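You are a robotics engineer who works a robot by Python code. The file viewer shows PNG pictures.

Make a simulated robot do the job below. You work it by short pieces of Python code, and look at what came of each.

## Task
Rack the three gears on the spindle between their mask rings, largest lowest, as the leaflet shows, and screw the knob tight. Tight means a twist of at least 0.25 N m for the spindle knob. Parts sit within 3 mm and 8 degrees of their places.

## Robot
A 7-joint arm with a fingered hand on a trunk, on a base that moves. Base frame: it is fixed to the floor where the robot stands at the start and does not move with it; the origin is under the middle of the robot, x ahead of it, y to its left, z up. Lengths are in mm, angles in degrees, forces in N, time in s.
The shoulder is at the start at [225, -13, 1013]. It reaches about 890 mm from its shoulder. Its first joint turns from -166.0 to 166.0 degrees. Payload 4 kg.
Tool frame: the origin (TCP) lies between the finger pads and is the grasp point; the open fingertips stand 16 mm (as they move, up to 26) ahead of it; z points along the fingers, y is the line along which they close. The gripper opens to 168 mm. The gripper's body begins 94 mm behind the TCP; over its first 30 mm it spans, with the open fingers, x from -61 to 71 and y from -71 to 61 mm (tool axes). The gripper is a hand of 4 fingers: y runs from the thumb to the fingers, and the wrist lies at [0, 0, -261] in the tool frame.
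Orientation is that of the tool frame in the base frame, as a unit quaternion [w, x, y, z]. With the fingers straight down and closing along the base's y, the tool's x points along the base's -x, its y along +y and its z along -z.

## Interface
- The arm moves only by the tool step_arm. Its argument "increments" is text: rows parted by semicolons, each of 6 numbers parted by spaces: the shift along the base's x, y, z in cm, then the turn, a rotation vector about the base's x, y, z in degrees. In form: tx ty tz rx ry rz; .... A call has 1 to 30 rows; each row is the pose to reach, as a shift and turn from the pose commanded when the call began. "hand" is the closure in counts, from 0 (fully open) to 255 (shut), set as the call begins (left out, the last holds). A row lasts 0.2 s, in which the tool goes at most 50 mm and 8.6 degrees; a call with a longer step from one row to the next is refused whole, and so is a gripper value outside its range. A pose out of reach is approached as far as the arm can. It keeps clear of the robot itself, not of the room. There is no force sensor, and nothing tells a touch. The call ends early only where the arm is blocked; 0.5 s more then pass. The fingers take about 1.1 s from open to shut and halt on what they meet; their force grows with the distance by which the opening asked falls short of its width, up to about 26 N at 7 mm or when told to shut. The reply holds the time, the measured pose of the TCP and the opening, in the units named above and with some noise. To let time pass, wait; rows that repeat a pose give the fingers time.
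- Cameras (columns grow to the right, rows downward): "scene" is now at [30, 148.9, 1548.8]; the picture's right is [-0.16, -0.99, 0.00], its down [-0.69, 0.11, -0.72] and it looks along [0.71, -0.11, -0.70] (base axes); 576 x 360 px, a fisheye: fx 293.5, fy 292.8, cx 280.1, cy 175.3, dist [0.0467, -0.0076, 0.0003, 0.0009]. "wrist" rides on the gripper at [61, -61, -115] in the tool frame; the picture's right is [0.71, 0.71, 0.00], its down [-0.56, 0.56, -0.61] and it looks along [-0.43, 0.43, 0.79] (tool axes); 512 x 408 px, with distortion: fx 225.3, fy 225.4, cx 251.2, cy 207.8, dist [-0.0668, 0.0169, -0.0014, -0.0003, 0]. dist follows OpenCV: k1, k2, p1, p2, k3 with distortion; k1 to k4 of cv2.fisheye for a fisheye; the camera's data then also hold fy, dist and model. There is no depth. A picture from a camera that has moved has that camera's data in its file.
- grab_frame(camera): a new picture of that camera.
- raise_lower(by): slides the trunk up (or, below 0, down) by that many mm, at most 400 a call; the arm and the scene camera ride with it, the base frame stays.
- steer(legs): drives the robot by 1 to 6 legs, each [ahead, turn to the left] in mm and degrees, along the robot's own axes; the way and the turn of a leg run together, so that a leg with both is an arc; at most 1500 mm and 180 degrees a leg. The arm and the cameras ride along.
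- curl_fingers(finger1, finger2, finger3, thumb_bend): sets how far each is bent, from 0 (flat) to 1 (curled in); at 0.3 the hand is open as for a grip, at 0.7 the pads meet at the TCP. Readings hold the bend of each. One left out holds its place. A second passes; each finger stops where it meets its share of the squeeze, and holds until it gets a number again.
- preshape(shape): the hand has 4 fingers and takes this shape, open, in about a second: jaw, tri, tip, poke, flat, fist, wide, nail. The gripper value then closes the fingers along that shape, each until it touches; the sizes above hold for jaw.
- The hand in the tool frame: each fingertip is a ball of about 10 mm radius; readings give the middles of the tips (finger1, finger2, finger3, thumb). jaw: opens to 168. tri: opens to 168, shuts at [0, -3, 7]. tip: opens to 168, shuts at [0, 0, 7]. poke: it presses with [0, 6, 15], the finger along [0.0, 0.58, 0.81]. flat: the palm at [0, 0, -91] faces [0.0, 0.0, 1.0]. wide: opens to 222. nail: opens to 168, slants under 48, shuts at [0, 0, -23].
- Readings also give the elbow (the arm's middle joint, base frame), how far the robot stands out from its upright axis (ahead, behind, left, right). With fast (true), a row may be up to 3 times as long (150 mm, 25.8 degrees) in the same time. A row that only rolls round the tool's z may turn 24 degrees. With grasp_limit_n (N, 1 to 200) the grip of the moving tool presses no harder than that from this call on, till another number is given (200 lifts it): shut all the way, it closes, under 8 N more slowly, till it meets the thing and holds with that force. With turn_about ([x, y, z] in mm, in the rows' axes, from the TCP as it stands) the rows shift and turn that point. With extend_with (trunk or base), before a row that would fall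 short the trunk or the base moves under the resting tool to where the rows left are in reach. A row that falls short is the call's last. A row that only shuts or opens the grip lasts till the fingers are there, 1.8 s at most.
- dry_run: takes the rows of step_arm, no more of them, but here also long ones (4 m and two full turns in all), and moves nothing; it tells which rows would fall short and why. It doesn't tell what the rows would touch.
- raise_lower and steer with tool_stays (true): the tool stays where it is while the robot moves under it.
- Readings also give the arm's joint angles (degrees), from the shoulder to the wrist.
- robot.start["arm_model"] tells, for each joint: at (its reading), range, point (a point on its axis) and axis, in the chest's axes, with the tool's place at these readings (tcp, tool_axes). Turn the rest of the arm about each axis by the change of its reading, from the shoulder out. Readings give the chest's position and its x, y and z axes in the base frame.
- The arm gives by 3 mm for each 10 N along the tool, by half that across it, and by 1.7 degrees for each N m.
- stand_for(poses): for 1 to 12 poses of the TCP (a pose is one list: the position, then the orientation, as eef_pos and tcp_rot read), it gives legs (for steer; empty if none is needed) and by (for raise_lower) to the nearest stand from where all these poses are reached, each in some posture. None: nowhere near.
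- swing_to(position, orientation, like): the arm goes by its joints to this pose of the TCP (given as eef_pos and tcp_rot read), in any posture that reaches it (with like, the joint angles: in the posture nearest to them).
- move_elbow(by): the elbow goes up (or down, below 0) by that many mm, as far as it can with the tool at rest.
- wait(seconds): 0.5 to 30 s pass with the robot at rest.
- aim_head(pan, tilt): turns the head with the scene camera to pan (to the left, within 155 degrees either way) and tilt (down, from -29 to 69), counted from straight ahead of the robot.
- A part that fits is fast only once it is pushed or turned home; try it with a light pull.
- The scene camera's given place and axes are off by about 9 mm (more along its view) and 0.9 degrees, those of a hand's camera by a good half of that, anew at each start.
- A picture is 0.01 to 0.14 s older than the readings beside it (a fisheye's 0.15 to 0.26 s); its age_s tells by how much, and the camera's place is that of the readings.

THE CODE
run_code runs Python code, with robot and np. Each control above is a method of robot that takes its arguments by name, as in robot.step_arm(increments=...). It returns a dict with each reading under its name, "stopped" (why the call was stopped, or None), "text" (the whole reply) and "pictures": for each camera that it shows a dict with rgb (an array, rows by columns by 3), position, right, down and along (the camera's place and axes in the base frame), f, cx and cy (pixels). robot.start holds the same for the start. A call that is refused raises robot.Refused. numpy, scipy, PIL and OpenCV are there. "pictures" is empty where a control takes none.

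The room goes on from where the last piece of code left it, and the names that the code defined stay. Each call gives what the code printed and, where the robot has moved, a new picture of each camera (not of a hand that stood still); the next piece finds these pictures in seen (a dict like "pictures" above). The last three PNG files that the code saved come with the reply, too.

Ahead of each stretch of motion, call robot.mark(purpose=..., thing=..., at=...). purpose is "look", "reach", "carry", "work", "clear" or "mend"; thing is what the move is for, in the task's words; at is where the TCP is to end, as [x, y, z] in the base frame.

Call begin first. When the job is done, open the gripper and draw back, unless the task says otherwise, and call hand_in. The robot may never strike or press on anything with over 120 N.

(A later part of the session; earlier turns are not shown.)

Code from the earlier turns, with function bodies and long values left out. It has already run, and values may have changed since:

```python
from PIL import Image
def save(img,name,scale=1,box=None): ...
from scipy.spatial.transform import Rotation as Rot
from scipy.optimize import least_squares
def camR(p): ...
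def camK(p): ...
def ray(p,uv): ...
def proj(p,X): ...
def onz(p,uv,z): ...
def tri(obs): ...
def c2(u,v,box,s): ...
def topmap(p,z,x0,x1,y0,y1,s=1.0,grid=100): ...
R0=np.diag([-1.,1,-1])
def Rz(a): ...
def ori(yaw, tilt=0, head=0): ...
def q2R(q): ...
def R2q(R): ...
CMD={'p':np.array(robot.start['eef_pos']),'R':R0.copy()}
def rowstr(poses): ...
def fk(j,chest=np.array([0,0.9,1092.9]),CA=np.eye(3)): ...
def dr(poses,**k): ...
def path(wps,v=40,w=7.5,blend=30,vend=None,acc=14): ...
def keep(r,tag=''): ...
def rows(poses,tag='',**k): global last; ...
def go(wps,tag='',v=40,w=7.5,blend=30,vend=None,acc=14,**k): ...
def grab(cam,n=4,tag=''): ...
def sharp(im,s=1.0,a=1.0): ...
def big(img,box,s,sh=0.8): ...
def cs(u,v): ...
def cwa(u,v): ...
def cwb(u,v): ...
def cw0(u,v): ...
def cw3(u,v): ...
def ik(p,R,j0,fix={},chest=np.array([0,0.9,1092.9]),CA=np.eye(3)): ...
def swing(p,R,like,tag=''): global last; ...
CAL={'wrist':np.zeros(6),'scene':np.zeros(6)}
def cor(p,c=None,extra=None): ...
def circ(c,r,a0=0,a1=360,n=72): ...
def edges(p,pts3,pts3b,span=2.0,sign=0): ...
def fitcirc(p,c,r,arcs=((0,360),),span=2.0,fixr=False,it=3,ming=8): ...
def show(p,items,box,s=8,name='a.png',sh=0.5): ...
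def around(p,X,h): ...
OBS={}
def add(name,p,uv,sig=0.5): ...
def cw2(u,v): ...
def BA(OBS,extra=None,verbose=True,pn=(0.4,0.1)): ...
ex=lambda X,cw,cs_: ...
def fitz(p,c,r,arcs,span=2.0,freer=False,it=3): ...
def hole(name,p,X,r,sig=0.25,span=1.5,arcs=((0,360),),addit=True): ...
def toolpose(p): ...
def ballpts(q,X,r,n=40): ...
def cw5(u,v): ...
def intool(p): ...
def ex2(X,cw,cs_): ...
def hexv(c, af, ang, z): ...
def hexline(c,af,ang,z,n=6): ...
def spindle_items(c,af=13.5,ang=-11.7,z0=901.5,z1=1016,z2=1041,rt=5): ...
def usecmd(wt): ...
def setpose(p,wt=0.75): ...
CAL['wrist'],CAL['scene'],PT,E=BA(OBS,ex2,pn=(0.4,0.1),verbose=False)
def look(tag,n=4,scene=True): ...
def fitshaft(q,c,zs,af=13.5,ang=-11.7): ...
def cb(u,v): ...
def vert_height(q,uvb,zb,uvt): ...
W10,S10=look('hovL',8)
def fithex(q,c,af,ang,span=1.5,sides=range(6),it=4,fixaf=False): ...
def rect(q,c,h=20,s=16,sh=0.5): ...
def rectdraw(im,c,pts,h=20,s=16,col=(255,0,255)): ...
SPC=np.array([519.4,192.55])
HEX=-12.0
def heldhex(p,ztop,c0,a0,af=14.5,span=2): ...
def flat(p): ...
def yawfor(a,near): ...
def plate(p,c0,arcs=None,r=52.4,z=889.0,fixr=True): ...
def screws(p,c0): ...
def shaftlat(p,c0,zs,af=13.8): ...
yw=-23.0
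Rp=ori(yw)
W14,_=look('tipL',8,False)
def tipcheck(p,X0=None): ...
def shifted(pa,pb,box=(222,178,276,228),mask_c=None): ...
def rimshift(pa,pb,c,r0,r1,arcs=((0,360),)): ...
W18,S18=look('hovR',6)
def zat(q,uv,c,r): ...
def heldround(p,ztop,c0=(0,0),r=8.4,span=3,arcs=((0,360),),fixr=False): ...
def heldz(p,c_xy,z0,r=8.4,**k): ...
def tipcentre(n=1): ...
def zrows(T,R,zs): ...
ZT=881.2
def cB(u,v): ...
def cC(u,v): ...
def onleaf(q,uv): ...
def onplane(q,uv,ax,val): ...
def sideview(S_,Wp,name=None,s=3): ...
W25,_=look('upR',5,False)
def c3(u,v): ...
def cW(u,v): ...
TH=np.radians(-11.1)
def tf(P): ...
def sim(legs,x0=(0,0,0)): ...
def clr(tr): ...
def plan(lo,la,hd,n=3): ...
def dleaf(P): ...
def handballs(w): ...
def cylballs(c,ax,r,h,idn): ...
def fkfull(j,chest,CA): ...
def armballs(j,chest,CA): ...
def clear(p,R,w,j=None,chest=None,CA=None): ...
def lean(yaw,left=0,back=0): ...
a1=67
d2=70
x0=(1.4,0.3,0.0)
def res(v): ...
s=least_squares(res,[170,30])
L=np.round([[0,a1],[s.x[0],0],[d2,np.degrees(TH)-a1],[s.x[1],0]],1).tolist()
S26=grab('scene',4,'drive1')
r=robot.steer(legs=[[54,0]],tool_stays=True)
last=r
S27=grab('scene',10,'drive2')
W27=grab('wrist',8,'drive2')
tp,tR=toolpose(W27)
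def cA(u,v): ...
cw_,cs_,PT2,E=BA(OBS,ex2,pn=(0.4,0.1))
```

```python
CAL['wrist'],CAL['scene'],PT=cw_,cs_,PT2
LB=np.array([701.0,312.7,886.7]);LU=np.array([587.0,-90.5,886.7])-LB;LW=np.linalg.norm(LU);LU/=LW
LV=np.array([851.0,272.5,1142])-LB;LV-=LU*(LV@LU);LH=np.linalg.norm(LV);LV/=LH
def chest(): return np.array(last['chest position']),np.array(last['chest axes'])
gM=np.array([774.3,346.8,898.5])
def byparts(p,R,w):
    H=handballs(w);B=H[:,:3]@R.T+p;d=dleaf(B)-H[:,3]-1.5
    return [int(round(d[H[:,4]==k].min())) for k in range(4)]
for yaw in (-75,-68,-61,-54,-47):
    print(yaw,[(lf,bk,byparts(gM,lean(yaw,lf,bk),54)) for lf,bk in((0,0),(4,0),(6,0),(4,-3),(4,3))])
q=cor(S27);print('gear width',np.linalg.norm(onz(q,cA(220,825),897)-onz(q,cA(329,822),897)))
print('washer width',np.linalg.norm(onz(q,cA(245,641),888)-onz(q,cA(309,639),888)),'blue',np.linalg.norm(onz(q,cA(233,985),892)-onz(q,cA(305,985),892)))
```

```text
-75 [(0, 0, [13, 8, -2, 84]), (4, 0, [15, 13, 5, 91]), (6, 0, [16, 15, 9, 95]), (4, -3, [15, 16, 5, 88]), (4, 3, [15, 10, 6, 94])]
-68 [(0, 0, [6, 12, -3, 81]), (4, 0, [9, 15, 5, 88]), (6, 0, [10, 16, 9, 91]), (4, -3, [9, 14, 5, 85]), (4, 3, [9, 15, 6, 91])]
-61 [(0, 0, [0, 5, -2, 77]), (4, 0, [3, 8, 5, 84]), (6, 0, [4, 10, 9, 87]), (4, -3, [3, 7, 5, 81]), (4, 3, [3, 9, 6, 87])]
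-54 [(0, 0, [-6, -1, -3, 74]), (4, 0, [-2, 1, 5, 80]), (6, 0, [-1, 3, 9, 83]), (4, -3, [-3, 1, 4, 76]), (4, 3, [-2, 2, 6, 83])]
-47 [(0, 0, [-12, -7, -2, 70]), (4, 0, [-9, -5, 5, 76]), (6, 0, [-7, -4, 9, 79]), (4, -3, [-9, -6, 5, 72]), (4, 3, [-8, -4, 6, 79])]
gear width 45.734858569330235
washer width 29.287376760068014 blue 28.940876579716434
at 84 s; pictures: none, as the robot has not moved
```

```python
ch,CA=chest()
eU=np.r_[-LU[:2],0];eN=np.array([eU[1],-eU[0],0]);print(eU.round(3).tolist(),eN.round(3).tolist())
RM=lean(-70,3,0)
def clr2(p,R,w,j1=-15):
    j,e=ik(np.array(p,float),R,[j1,-10,35,90,0,55,0],{0:j1},ch,CA);return clear(np.array(p),R,w,j,ch,CA),e,j
for z in (1040,1010,980,950,925,899):
    for du,dn in ((3,0),(10,0),(14,0),(3,-30),(10,-30),(3,-60),(10,-60)):
        p=np.r_[gM[:2],z]+du*eU+dn*eN;c,e,j=clr2(p,RM,56)
        print(z,du,dn,c['leaf'],c['wall'],end=' | ')
    print()
```

```text
[0.272, 0.962, 0.0] [0.962, -0.272, 0.0]
1040 3 0 (6, 'tip') (16, 'finger') | 1040 10 0 (10, 'finger') (9, 'finger') | 1040 14 0 (12, 'finger') (5, 'finger') | 1040 3 -30 (27, 'tip') (14, 'finger') | 1040 10 -30 (31, 'tip') (7, 'finger') | 1040 3 -60 (50, 'tip') (11, 'finger') | 1040 10 -60 (53, 'tip') (4, 'finger') | 
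1010 3 0 (-7, 'finger') (16, 'finger') | 1010 10 0 (-2, 'finger') (9, 'finger') | 1010 14 0 (2, 'finger') (5, 'finger') | 1010 3 -30 (15, 'tip') (14, 'finger') | 1010 10 -30 (19, 'tip') (7, 'finger') | 1010 3 -60 (36, 'tip') (11, 'finger') | 1010 10 -60 (40, 'tip') (4, 'finger') | 
980 3 0 (-5, 'finger') (16, 'finger') | 980 10 0 (1, 'finger') (9, 'finger') | 980 14 0 (4, 'finger') (5, 'finger') | 980 3 -30 (2, 'finger') (14, 'finger') | 980 10 -30 (5, 'finger') (7, 'finger') | 980 3 -60 (23, 'tip') (11, 'finger') | 980 10 -60 (27, 'tip') (4, 'finger') | 
950 3 0 (4, 'finger') (16, 'finger') | 950 10 0 (9, 'finger') (9, 'finger') | 950 14 0 (13, 'finger') (5, 'finger') | 950 3 -30 (-10, 'finger') (14, 'finger') | 950 10 -30 (-3, 'finger') (7, 'finger') | 950 3 -60 (10, 'tip') (11, 'finger') | 950 10 -60 (14, 'finger') (4, 'finger') | 
925 3 0 (10, 'body') (16, 'finger') | 925 10 0 (16, 'finger') (9, 'finger') | 925 14 0 (20, 'finger') (5, 'finger') | 925 3 -30 (-3, 'finger') (14, 'finger') | 925 10 -30 (3, 'finger') (7, 'finger') | 925 3 -60 (-1, 'finger') (11, 'finger') | 925 10 -60 (3, 'finger') (4, 'finger') | 
899 3 0 (6, 'body') (16, 'finger') | 899 10 0 (13, 'body') (9, 'finger') | 899 14 0 (17, 'body') (5, 'finger') | 899 3 -30 (4, 'finger') (14, 'finger') | 899 10 -30 (10, 'finger') (7, 'finger') | 899 3 -60 (-10, 'finger') (11, 'finger') | 899 10 -60 (-3, 'finger') (4, 'finger') |
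at 84 s; pictures: none, as the robot has not moved
```

```python
q=cor(S27);tp,tR=toolpose(W27);H=handballs(60.8);B=np.c_[H[:,:3]@tR.T+tp,H[:,3:]]
A=armballs(last['joint angles'],ch,CA)
it=[ballpts(q,b[:3],b[3],14) for b in B if b[4] in(0,1)][::3]+[(ballpts(q,b[:3],b[3],8),(0,255,255)) for b in B if b[4] in(2,3)][::2]+[(ballpts(q,b[:3],b[3],8),(255,255,0)) for b in A if b[4] in(4,5)]
show(q,it,(225,0,375,150),8,'a.png')
def best(z,w,lf=3,dns=(0,),base=gM):
    o=[]
    for yaw in (-72,-66,-60,-54):
        R=lean(yaw,lf,0);j,e=ik(np.r_[base[:2],z],R,[-15,-10,35,90,0,55,0],{0:-15},ch,CA);AB=armballs(j,ch,CA);AB=AB[AB[:,4]<=6]
        H=handballs(w);B0=np.vstack([np.c_[H[:,:3]@R.T+np.r_[base[:2],z],H[:,3:]],AB])
        for du in range(0,26,3):
            for dn in dns:
                X=B0[:,:3]+du*eU+dn*eN;a=(dleaf(X)-B0[:,3]-1.5).min();b=(tf(X)[:,1]+28-B0[:,3]).min();o.append((round(min(a,b)),yaw,du,dn,round(a),round(b)))
    return max(o)
for z in (1040,1010,980,960,940,920,899): print(z,[(w,best(z,w)) for w in (20,42,56)])
```

```text
1040 [(20, (18, -54, 6, 0, 18, 19)), (42, (14, -54, 9, 0, 14, 16)), (56, (13, -54, 12, 0, 14, 13))]
1010 [(20, (15, -54, 9, 0, 16, 15)), (42, (12, -54, 12, 0, 15, 12)), (56, (12, -54, 12, 0, 13, 12))]
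980 [(20, (16, -54, 6, 0, 16, 18)), (42, (15, -54, 9, 0, 17, 15)), (56, (15, -54, 9, 0, 16, 15))]
960 [(20, (18, -54, 6, 0, 20, 18)), (42, (17, -54, 6, 0, 17, 18)), (56, (15, -54, 9, 0, 17, 15))]
940 [(20, (17, -54, 6, 0, 17, 18)), (42, (17, -60, 6, 0, 17, 18)), (56, (15, -60, 9, 0, 17, 15))]
920 [(20, (15, -54, 9, 0, 15, 15)), (42, (15, -60, 9, 0, 15, 15)), (56, (14, -60, 9, 0, 14, 15))]
899 [(20, (12, -54, 12, 0, 12, 12)), (42, (12, -60, 12, 0, 14, 12)), (56, (12, -60, 12, 0, 12, 12))]
at 84 s; pictures: a.png
```

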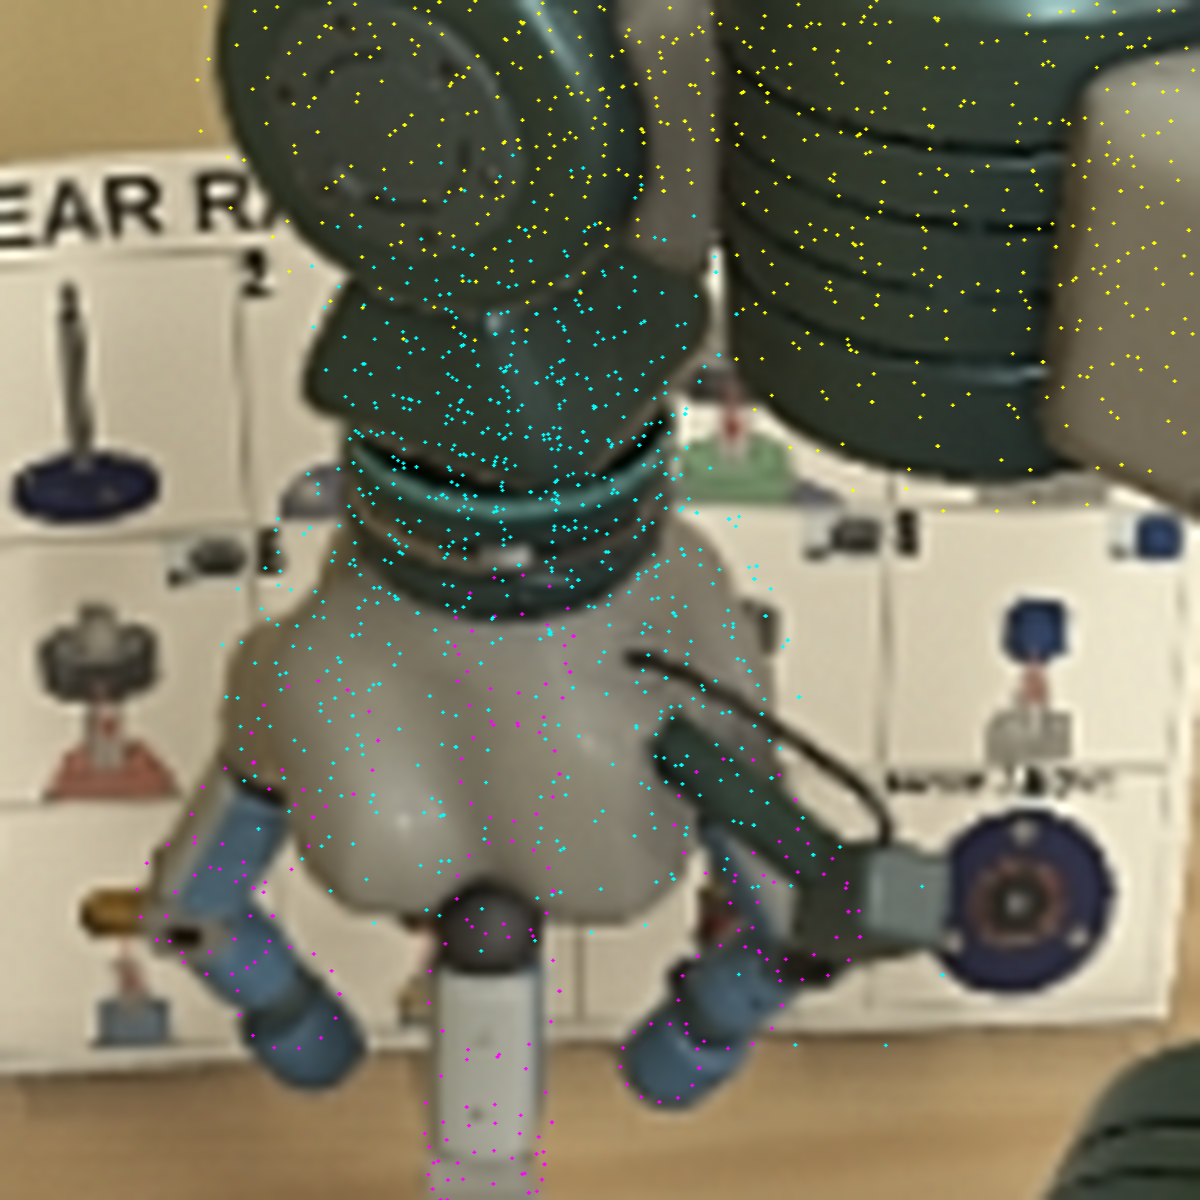

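```python
def checkpath(ps,w,j1s=(-15,)):
    o={}
    for p,R in ps:
        for j1 in j1s:
            c,e,j=clr2(p,R,w,j1)
            for k,v in c.items():
                if k not in o or v[0]<o[k][0]:o[k]=(v[0],v[1],np.round(p).tolist())
    return o
Re=ori(-55)
pE=np.r_[gM[:2],1010]+14*eU-55*eN
ps=path([((580,290,1085),ori(-42)),(pE+[-40,-5,35],Re),(pE,Re)],v=32,acc=10,vend=7,blend=25)
print(checkpath(ps[3:],61));d=dr(ps);print(d,len(ps));assert 'every row' in d
robot.mark(purpose='reach',thing='middle gear',at=[775,350,899])
rows(ps,'entM',hand=166)
W28,S28=look('entM',8)
print(W28['rep'][0])
save(W28['rgb'],'w.png',3)
```

```text
{'leaf': (31, 'finger', [725.0, 375.0, 1010.0]), 'wall': (11, 'finger', [725.0, 375.0, 1010.0]), 'back': (212, 'finger', [725.0, 375.0, 1010.0]), 'spindle': (40, 'link', [565.0, 267.0, 1085.0])}
every row is in reach 13
entM t 86.9 n 13 pos [724.1, 375.2, 1011.2] err [-1.1 -0.   1.2] [-0.1  0.1  0.2] w 58.6 stopped None
   j [-3.1, -43.7, 20.1, 88.1, -0.4, 71.8, 1.0] tips [[38.6, 0.0, 7.0], [-0.5, 39.1, 6.6], [-39.0, 0.0, 7.3], [-0.6, -38.4, 6.5]] chest [173.2, 170.9, 1092.6]
[ 724.4  374.6 1011.5]
at 87 s; pictures: scene, wrist, w.png
```

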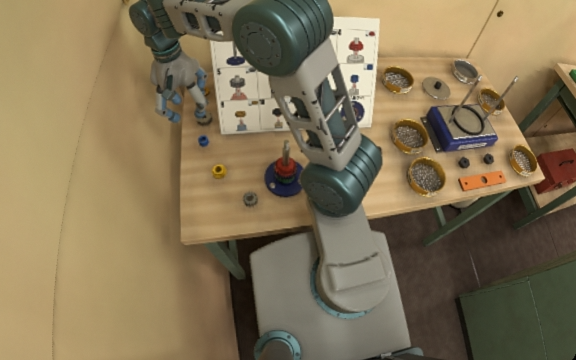

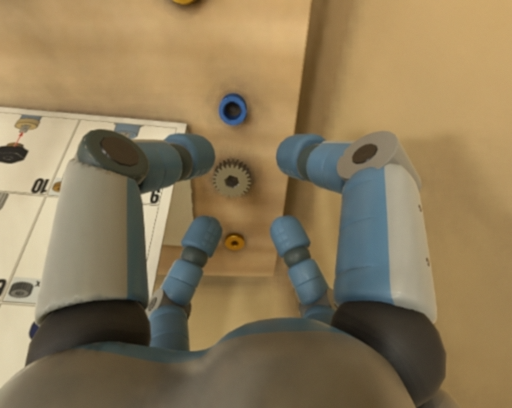

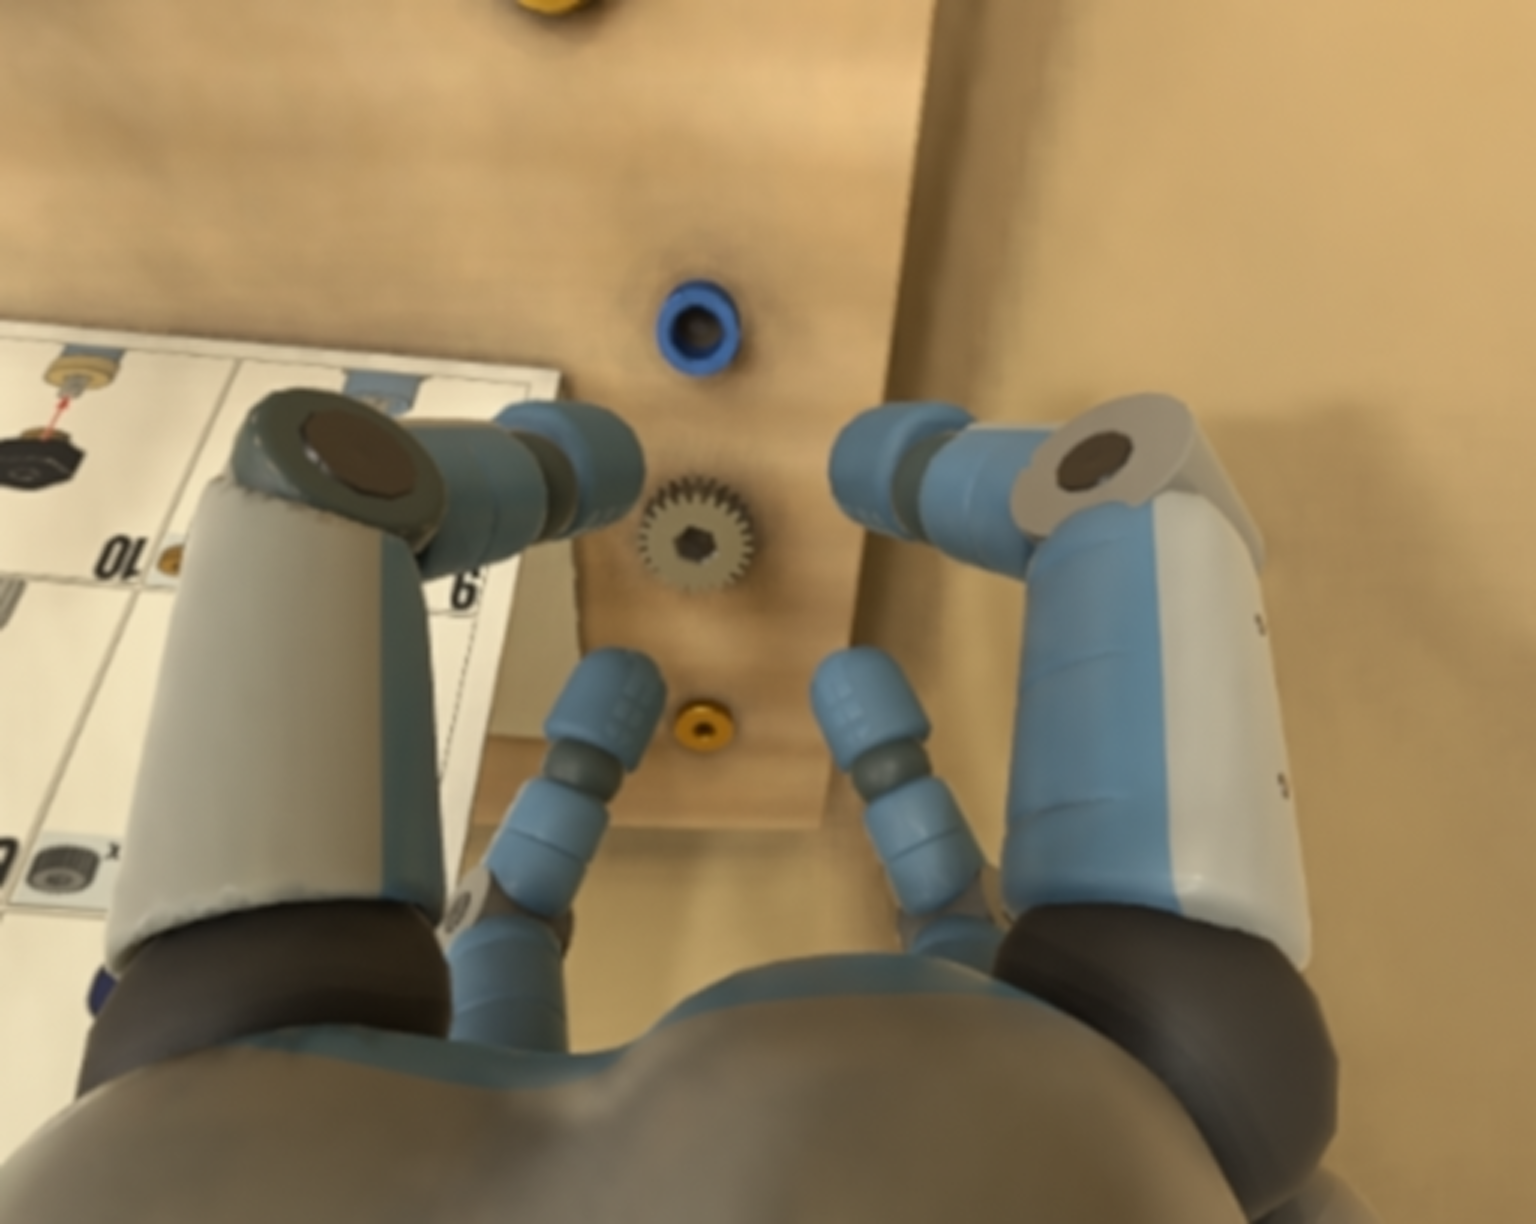

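```python
q=cor(W28)
best_=min((fithex(q,onz(q,cw3(696,543),897.3),14.3,a) for a in (-30,-20,-10,0,10,20)),key=lambda t:t[1]);xM,e,uM=best_;print('gm',xM.round(2).tolist(),e)
cB_,uB=hole('blue',W28,onz(q,cw3(698,330),899),8.4,sig=.3)
print(fitcirc(q,cB_,14,arcs=((-120,100),))[:3])
cW_,rW,e,uW=fitcirc(q,onz(q,cw3(704,729),889),13.5,arcs=((-100,80),));print('washer',cW_,rW,e)
print(fitz(q,cW_-[0,0,8],rW,((120,210),))[:3])
print('hole',fitcirc(q,cW_,5.2,span=1.2)[:3])
X,res=tri([(q,proj(q,cW_)),(cor(S27),cA(277,636))]);print('washer tri',X,res)
print('BL',onz(q,cw3(560,371),886.7),'foot',onz(q,cw3(583,650),ZT+2),onz(q,cw3(575,545),ZT+2),onz(q,cw3(490,737),ZT+2),onz(q,cw3(545,741),ZT+2))
LN=np.cross(LU,LV)
def onleaf(q,uv): d=ray(q,uv);return q['position']+d*((LB-q['position'])@LN)/(d@LN)
for uv in ((560,371),(522,560),(488,737),(457,895)):
    X=onleaf(q,cw3(*uv));print(X,'u',(X-LB)@-LU)
print('table edge',tf([onz(q,cw3(*p),ZT) for p in((935,5),(885,400),(850,645),(822,827),(640,826))]).round(1).tolist())
Image.fromarray(np.hstack([big(W28['rgb'],(205,85,260,205),10),big(W28['rgb'],(205,150,260,270),10)])).save('a.png')
cc=np.r_[xM[:2],897.3];a=rect(q,cc,28,14);Image.fromarray(rectdraw(a,cc,np.vstack([hexline(xM[:2],xM[2],xM[3],0),circ(cc,22)]),28,14)).save('b.png')
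Image.fromarray(big(S28['rgb'],(110,0,260,150),8)).save('c.png')
```

```text
gm [772.43, 347.48, 14.97, -27.97] 0.09385855840185009
blue [694.4 365.4 899. ] r 8.48 e 0.12
(array([694.9, 365.2, 899. ]), np.float64(13.022877200896271), np.float64(0.01662418842873592))
washer [884.  325.8 889. ] 14.469779922950057 0.19175943314310206
(array([884. , 325.8, 880.7]), np.float64(14.469779922950057), np.float64(0.16162824748614213))
hole (array([883.8, 326.2, 889. ]), np.float64(5.192645405179932), np.float64(0.13699044246558545))
washer tri [884.6 325.5 887.2] [array([-0. , -0.6]), array([-0.1, -0.3])]
BL [701.4 314.1 886.7] foot [827.5 280.1 883.2] [772.1 295.1 883.2] [876.7 211.8 883.2] [884.4 239.8 883.2]
[701.4 314.1 886.7] u 1.4286066524150554
[738.2 303.8 949.6] u 1.5541888521319331
[765.8 295.9 996.8] u 1.4752139933525623
[ 786.6  289.3 1032.6] u 0.8078712711327252
table edge [[182.8, -6.0], [294.3, -7.0], [410.8, -7.1], [553.3, -6.6], [554.8, 103.0]]
at 87 s; pictures: a.png, b.png, c.png
```

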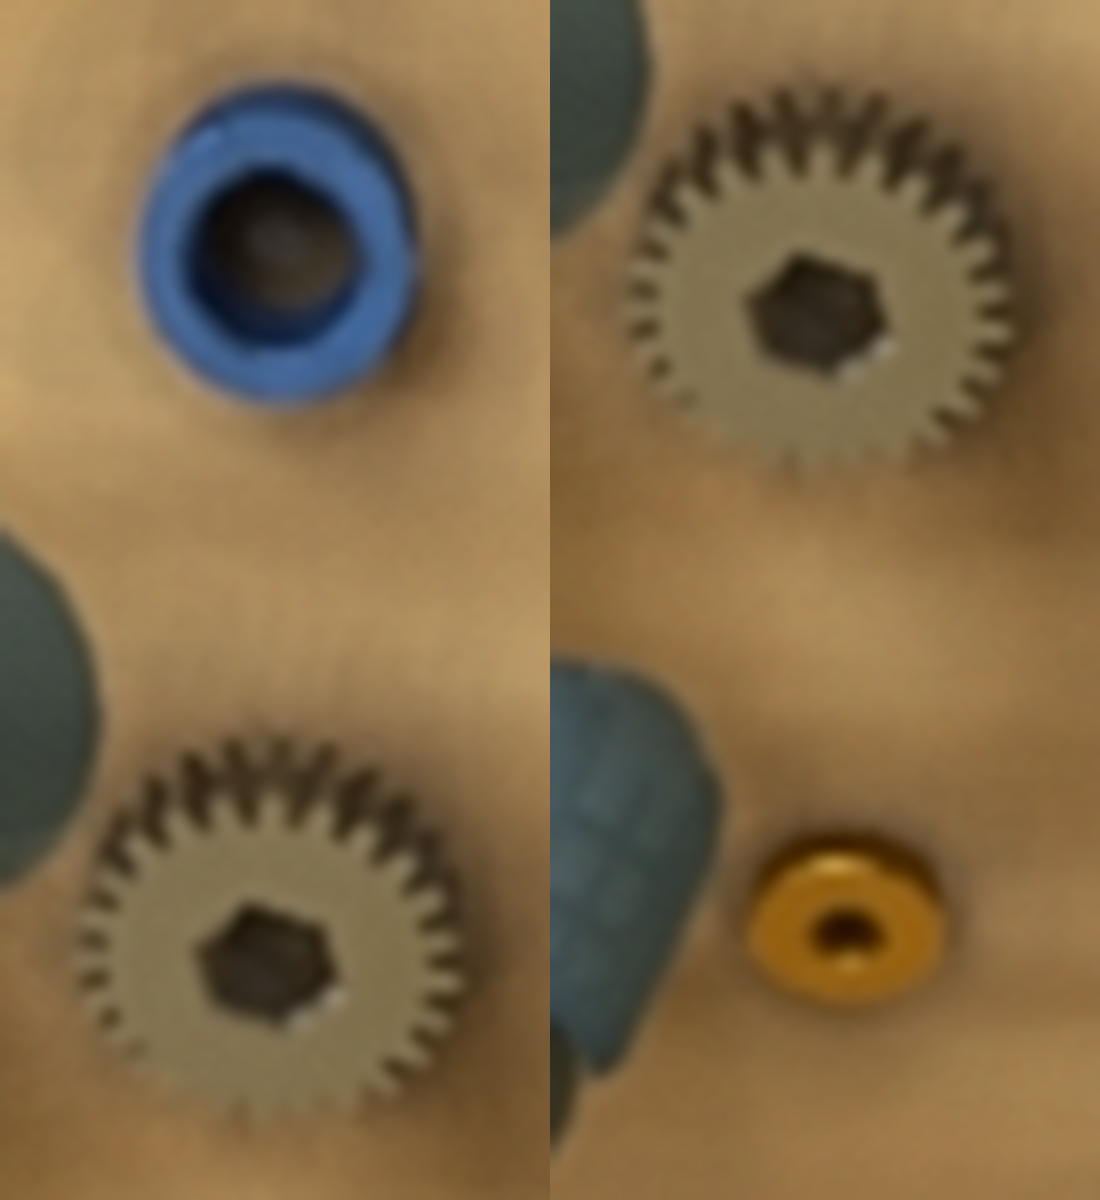

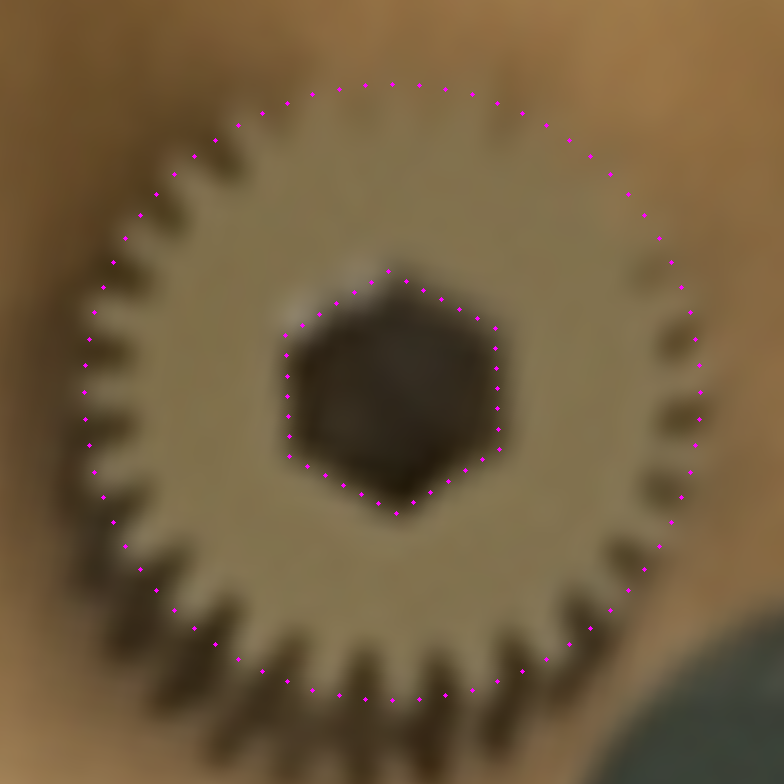

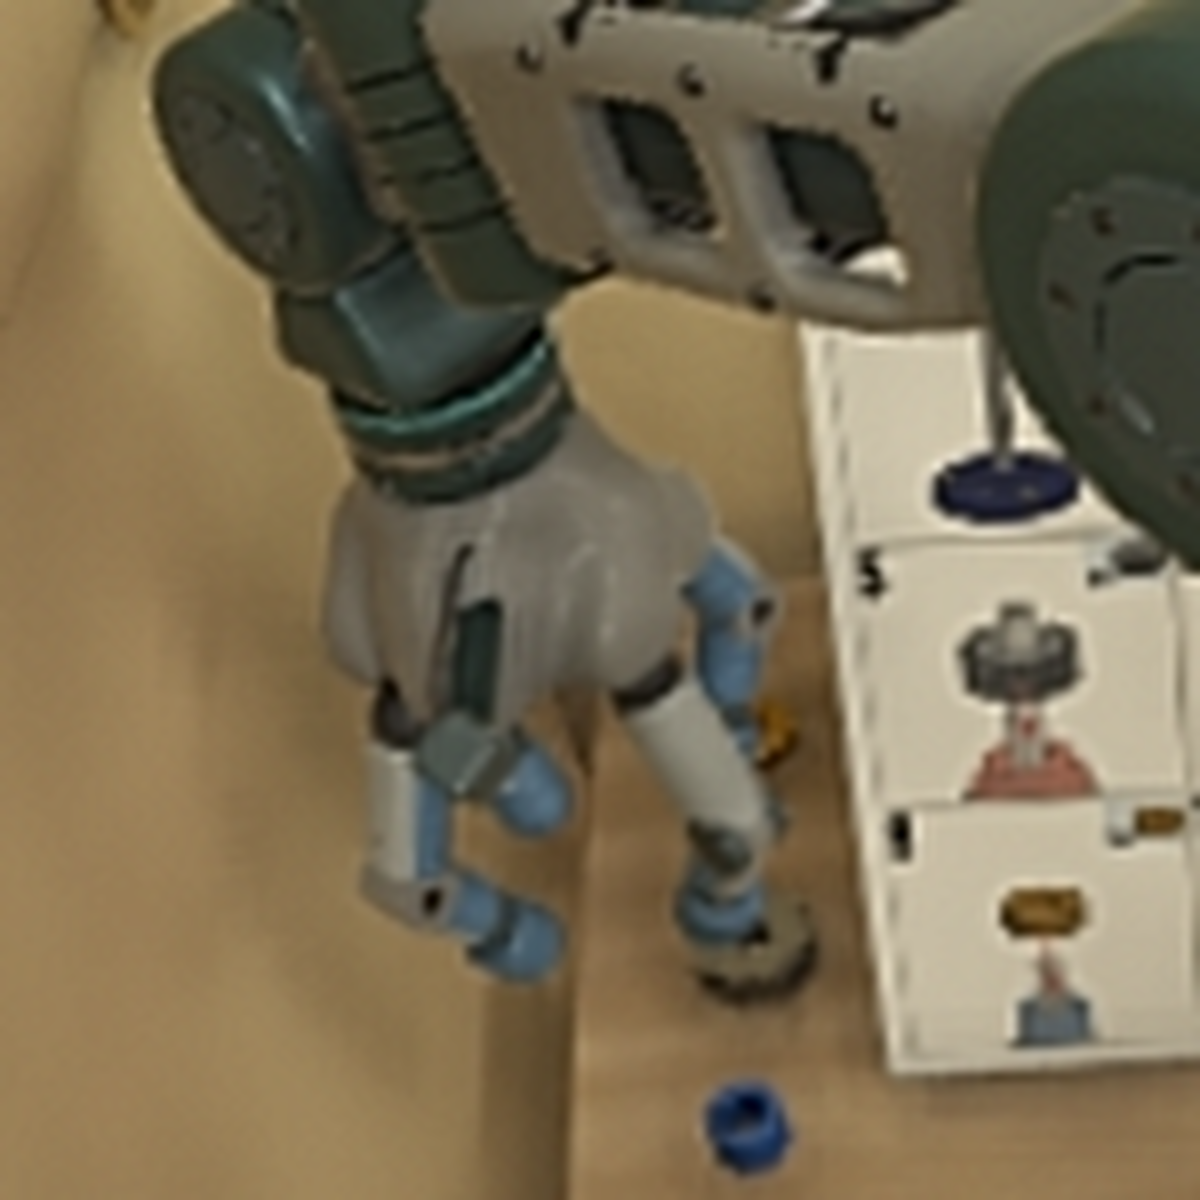

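```python
LB=LB+1.4*eU
gM=np.array([772.6,347.5,899.5])
def at(base,z,du,dn=0): return np.r_[base[:2],z]+du*eU+dn*eN
RM=lean(-63,3,0)
wps=[(at(gM,985,14,-8),lean(-55,1.5,0)),(at(gM,950,10),lean(-57,3,0)),(at(gM,918,6),lean(-61,3,0)),(at(gM,899.5,3.5),RM)]
ps=path(wps,v=15,acc=7,vend=3,blend=8)
print([(round(p[2]),clr2(p,R,58)[0]['leaf'][0],clr2(p,R,58)[0]['wall'][0]) for p,R in ps])
d=dr(ps);print(d,len(ps));assert 'every row' in d
o=checkpath(ps,58);print(o);assert o['leaf'][0]>=4 and o['wall'][0]>=6
rows(ps,'atM')
W29,S29=look('atM',6)
q=cor(W29);x,e,u=fithex(q,np.r_[xM[:2],897.3],14.6,xM[3],span=3);print(x.round(2).tolist(),e,W29['rep'][0])
print(tri([(cor(W28),proj(cor(W28),np.r_[xM[:2],897.3])),(q,proj(q,np.r_[x[:2],897.3]))]))
show(q,[u],(150,110,350,290),6,'a.png')
Image.fromarray(big(S29['rgb'],(130,20,260,160),8)).save('c.png')
```

```text
[(1007, 26, 12), (1000, 16, 12), (993, 10, 13), (985, 12, 14), (972, 15, 15), (958, 17, 14), (944, 16, 14), (929, 13, 16), (917, 10, 18), (908, 8, 19), (902, 6, 19), (900, 6, 19)]
every row is in reach 12
{'leaf': (6, 'body', [774.0, 351.0, 902.0]), 'wall': (12, 'finger', [731.0, 374.0, 1007.0]), 'back': (156, 'finger', [774.0, 351.0, 902.0]), 'spindle': (40, 'link', [731.0, 374.0, 1007.0])}
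atM t 89.6 n 12 pos [772.5, 351.3, 898.5] err [-1.1  0.4 -1. ] [-0.   0.3  0.2] w 58.6 stopped None
   j [-3.4, -39.0, 36.0, 86.5, 4.2, 59.6, 0.7] tips [[38.6, 0.0, 7.0], [-0.5, 39.1, 6.6], [-39.0, 0.0, 7.3], [-0.6, -38.4, 6.5]] chest [173.3, 171.0, 1092.6]
[771.71, 347.79, 14.53, -31.02] 0.05727054011145061 [773.7 349.3 899.8]
(array([774.5, 346.6, 893.4]), [array([-0.1, -0.1]), array([0.2, 0.2])])
at 90 s; pictures: scene, wrist, a.png, c.png
```

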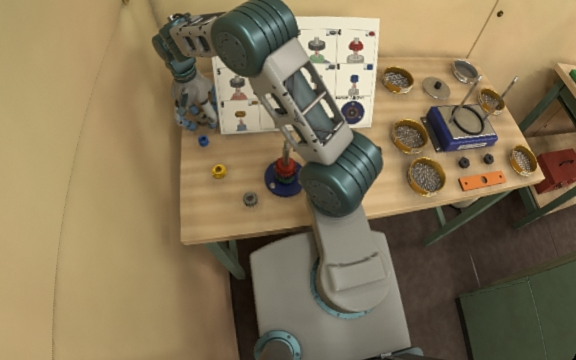

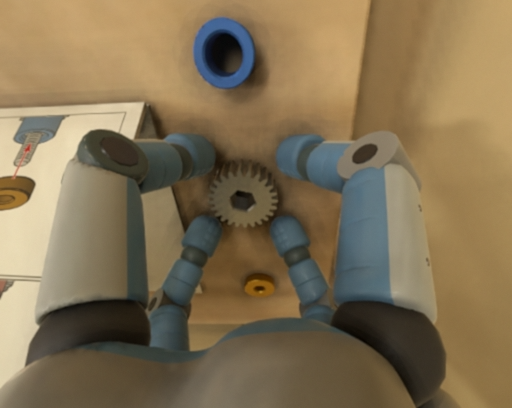

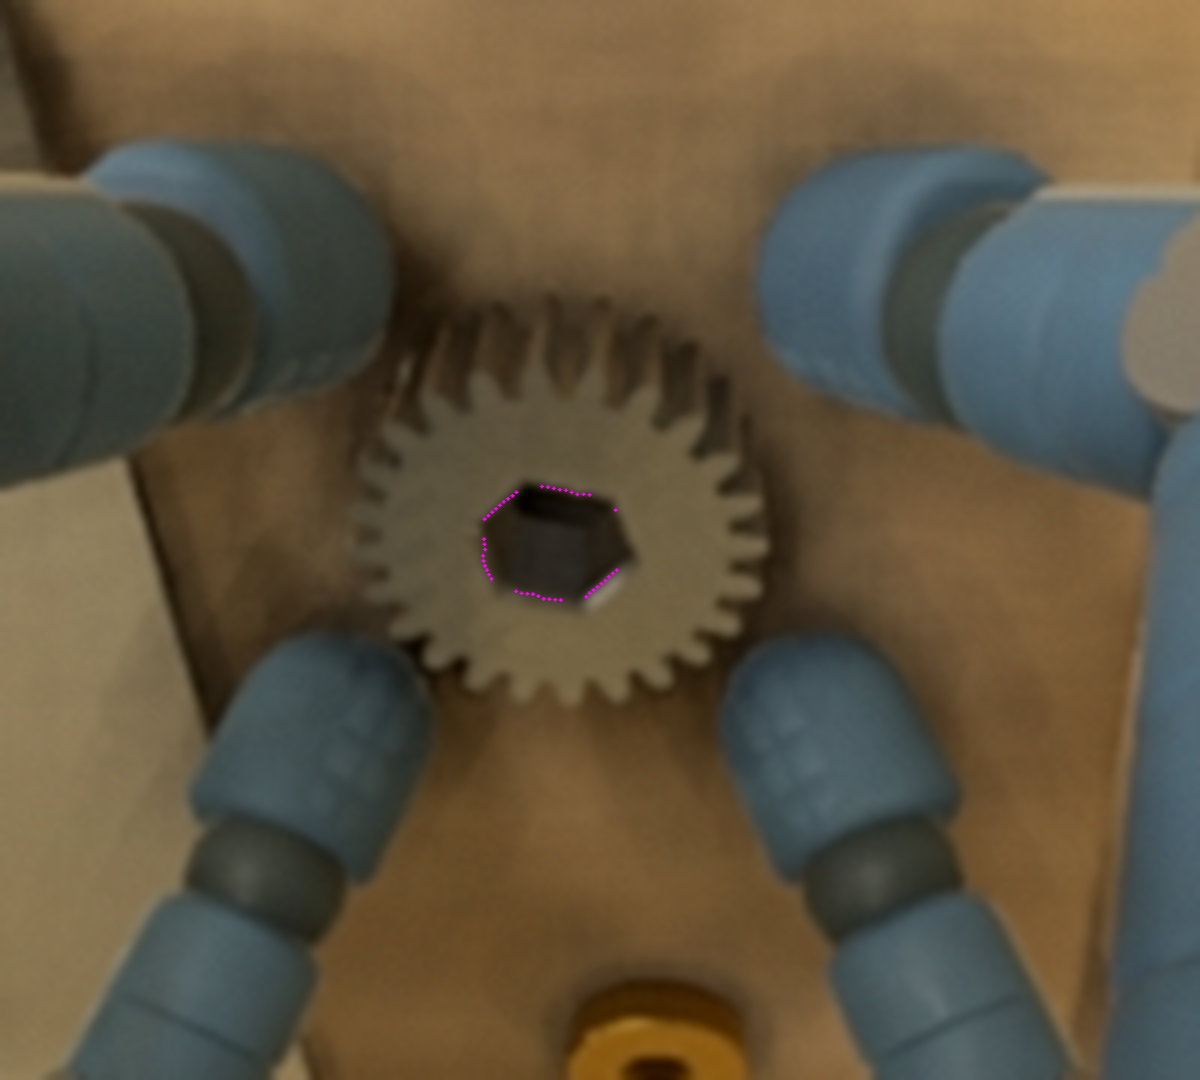

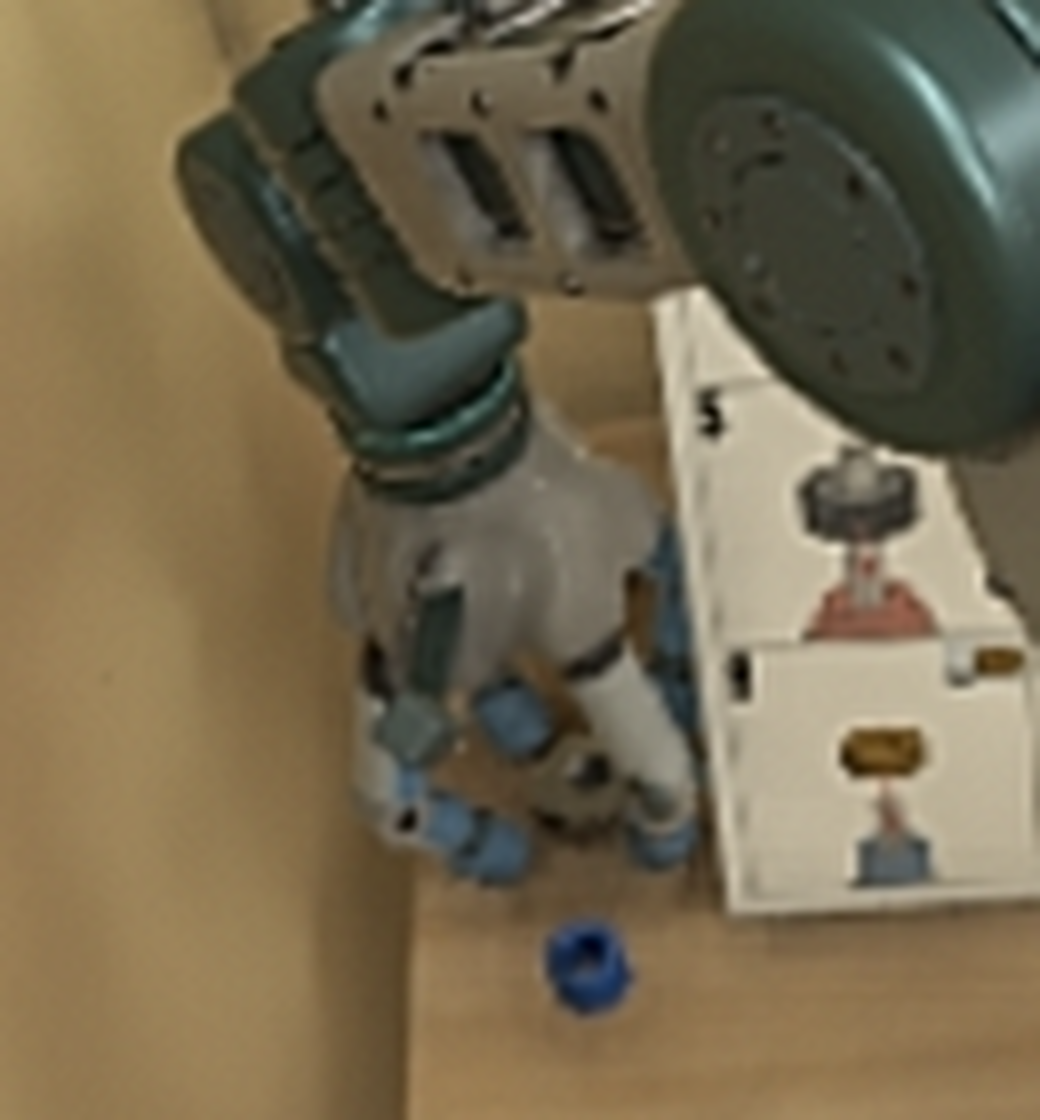

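```python
rows([(CMD['p'].copy(),RM)],'gripM',hand=255,grasp_limit_n=14)
W30,_=look('gripM',8,False)
q=cor(W30);x,e,u=fithex(q,np.r_[x[:2],897.3],14.6,-30,span=2.5);print(x.round(2).tolist(),e,W30['rep'][0],tipcentre())
cc=np.r_[x[:2],897.3]
a=rect(q,cc,28,14);b=rectdraw(a.copy(),cc,np.vstack([hexline(x[:2],x[2],x[3],0),circ(cc,22)]),28,14)
Image.fromarray(np.hstack([a,b])).save('a.png')
tp,tR=toolpose(W30);print('tip centre world',tp+tR@R0@np.r_[tipcentre(),0])
for nm,p in (('28',W28),('29',W29)):
    qq=cor(p);print(nm,fitcirc(qq,cB_,8.4,span=3)[:2],fitcirc(qq,cW_,14.3,arcs=((-100,80),),span=3)[:2])
```

```text
gripM t 90.7 n 1 pos [772.5, 351.2, 898.0] err [-1.1  0.3 -1.5] [-0.   0.3  0.2] w 43.2 stopped None
   j [-3.4, -39.0, 36.0, 86.6, 4.2, 59.6, 0.6] tips [[28.9, 1.1, 5.8], [0.3, 30.5, 7.0], [-30.8, 0.2, 6.0], [0.3, -30.1, 6.0]] chest [173.4, 171.0, 1092.5]
[772.26, 348.88, 14.5, -31.44] 0.06785405333124661 [773.7 349.1 899.4] [1.  0.2]
tip centre world [774.3 349.3 899.5]
28 (array([694.4, 365.4, 899. ]), np.float64(8.473747081144271)) (array([884. , 325.8, 889. ]), np.float64(14.43148177220748))
29 (array([694.1, 366.1, 899. ]), np.float64(8.764022445555014)) (array([884. , 326.1, 889. ]), np.float64(14.884582587272039))
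at 91 s; pictures: scene, wrist, a.png
```

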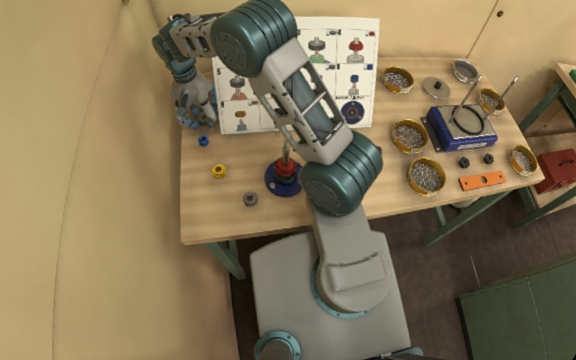

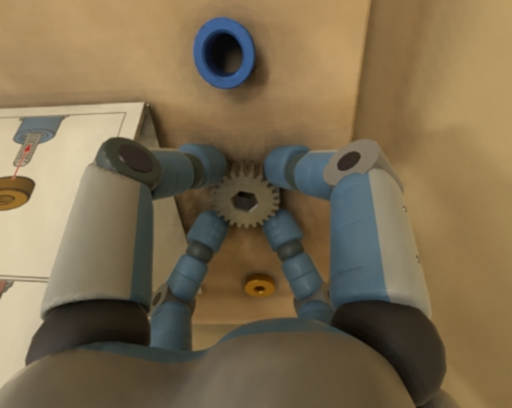

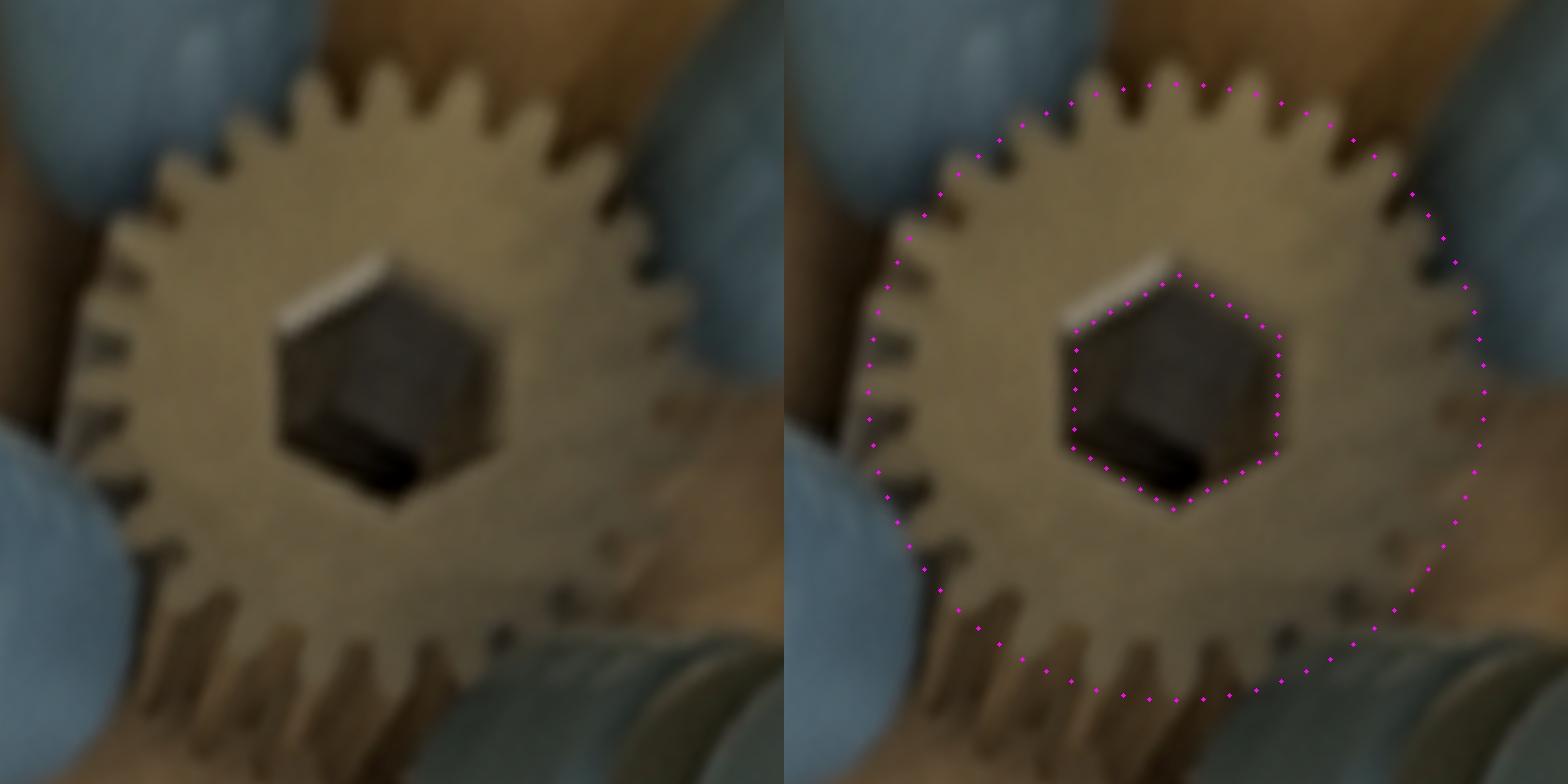

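```python
tp,tR=toolpose(W30)
GM_c=tR.T@(np.array([773.5,348.7,897.3])-tp)      # top-face centre in the tool frame
GM_R=tR.T@Rz(-31.0)                                # gear frame in the tool frame (x = normal of a flat)
print(GM_c)
Rv=ori(-44)
SPC=np.array([518.6,192.8])
T=SPC-(Rv@GM_c)[:2];print(T)
robot.mark(purpose='carry',thing='middle gear',at=[float(T[0]),float(T[1]),973])
wps=[(at(gM,918,6),lean(-61,3,0)),(at(gM,950,10),lean(-57,3,0)),(at(gM,985,13,-10),lean(-55,1,0)),(at(gM,1025,10,-75),Re),((590,285,1082),ori(-47)),((T[0],T[1],1082),Rv),((T[0],T[1],1070),Rv)]
ps=path(wps,v=24,acc=6,vend=5,blend=10)
print([(round(p[2]),clr2(p,R,44)[0]['leaf'][0],clr2(p,R,44)[0]['wall'][0]) for p,R in ps[:14]],[np.round(p).tolist() for p,R in ps[-7:]])
d=dr(ps);print(d,len(ps));assert 'every row' in d
rows(ps,'hovSM')
W31,S31=look('hovSM',8)
print(rimshift(W30,W31,np.r_[0,0,-2],8,18))
Image.fromarray(np.hstack([big(W30['rgb'],(195,140,300,245),8),big(W31['rgb'],(195,140,300,245),8)])).save('a.png')
tp,tR=toolpose(W31);print('gear',tp+tR@GM_c,'tcp',tp,W31['rep'][0])
print(shaftlat(W31,SPC,np.linspace(985,1005,15)),plate(W31,SPC,r=51.6)[0])
show(cor(W31),spindle_items(SPC,13.8,HEX,z0=955,z1=1019.5,z2=1044),(190,70,305,250),7,'b.png');
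```

```text
[-1.  -0.7  2.2]
[518.3 194. ]
[(905, 7, 19), (917, 11, 18), (934, 16, 16), (956, 18, 15), (978, 13, 18), (993, 12, 18), (1005, 25, 17), (1017, 44, 17), (1028, 61, 22), (1036, 70, 38), (1045, 83, 53), (1053, 97, 69), (1061, 112, 85), (1070, 126, 100)] [[569.0, 258.0, 1082.0], [555.0, 240.0, 1082.0], [540.0, 222.0, 1082.0], [529.0, 207.0, 1082.0], [521.0, 197.0, 1080.0], [518.0, 194.0, 1075.0], [518.0, 194.0, 1070.0]]
every row is in reach 23
hovSM t 95.8 n 23 pos [516.7, 194.6, 1069.8] err [-1.6  0.6 -0.2] [-0.1  0.3 -0.1] w 42.6 stopped None
   j [17.3, -66.9, -31.6, 129.4, -0.5, 82.5, -6.9] tips [[28.1, -0.2, 6.0], [-0.6, 28.0, 5.4], [-29.7, -0.2, 6.1], [0.3, -28.8, 6.0]] chest [172.1, 170.5, 1093.1]
(np.float32(0.6749275), np.float64(-1.25), np.float64(1.75))
gear [ 517.6  192.5 1068.1] tcp [ 517.4  193.7 1070.3] [ 516.4  193.4 1070.5]
(array([518.6, 192.6]), np.float64(-1.6466579439251632)) [518.4 193.3 889. ]
at 96 s; pictures: scene, wrist, a.png, b.png
```

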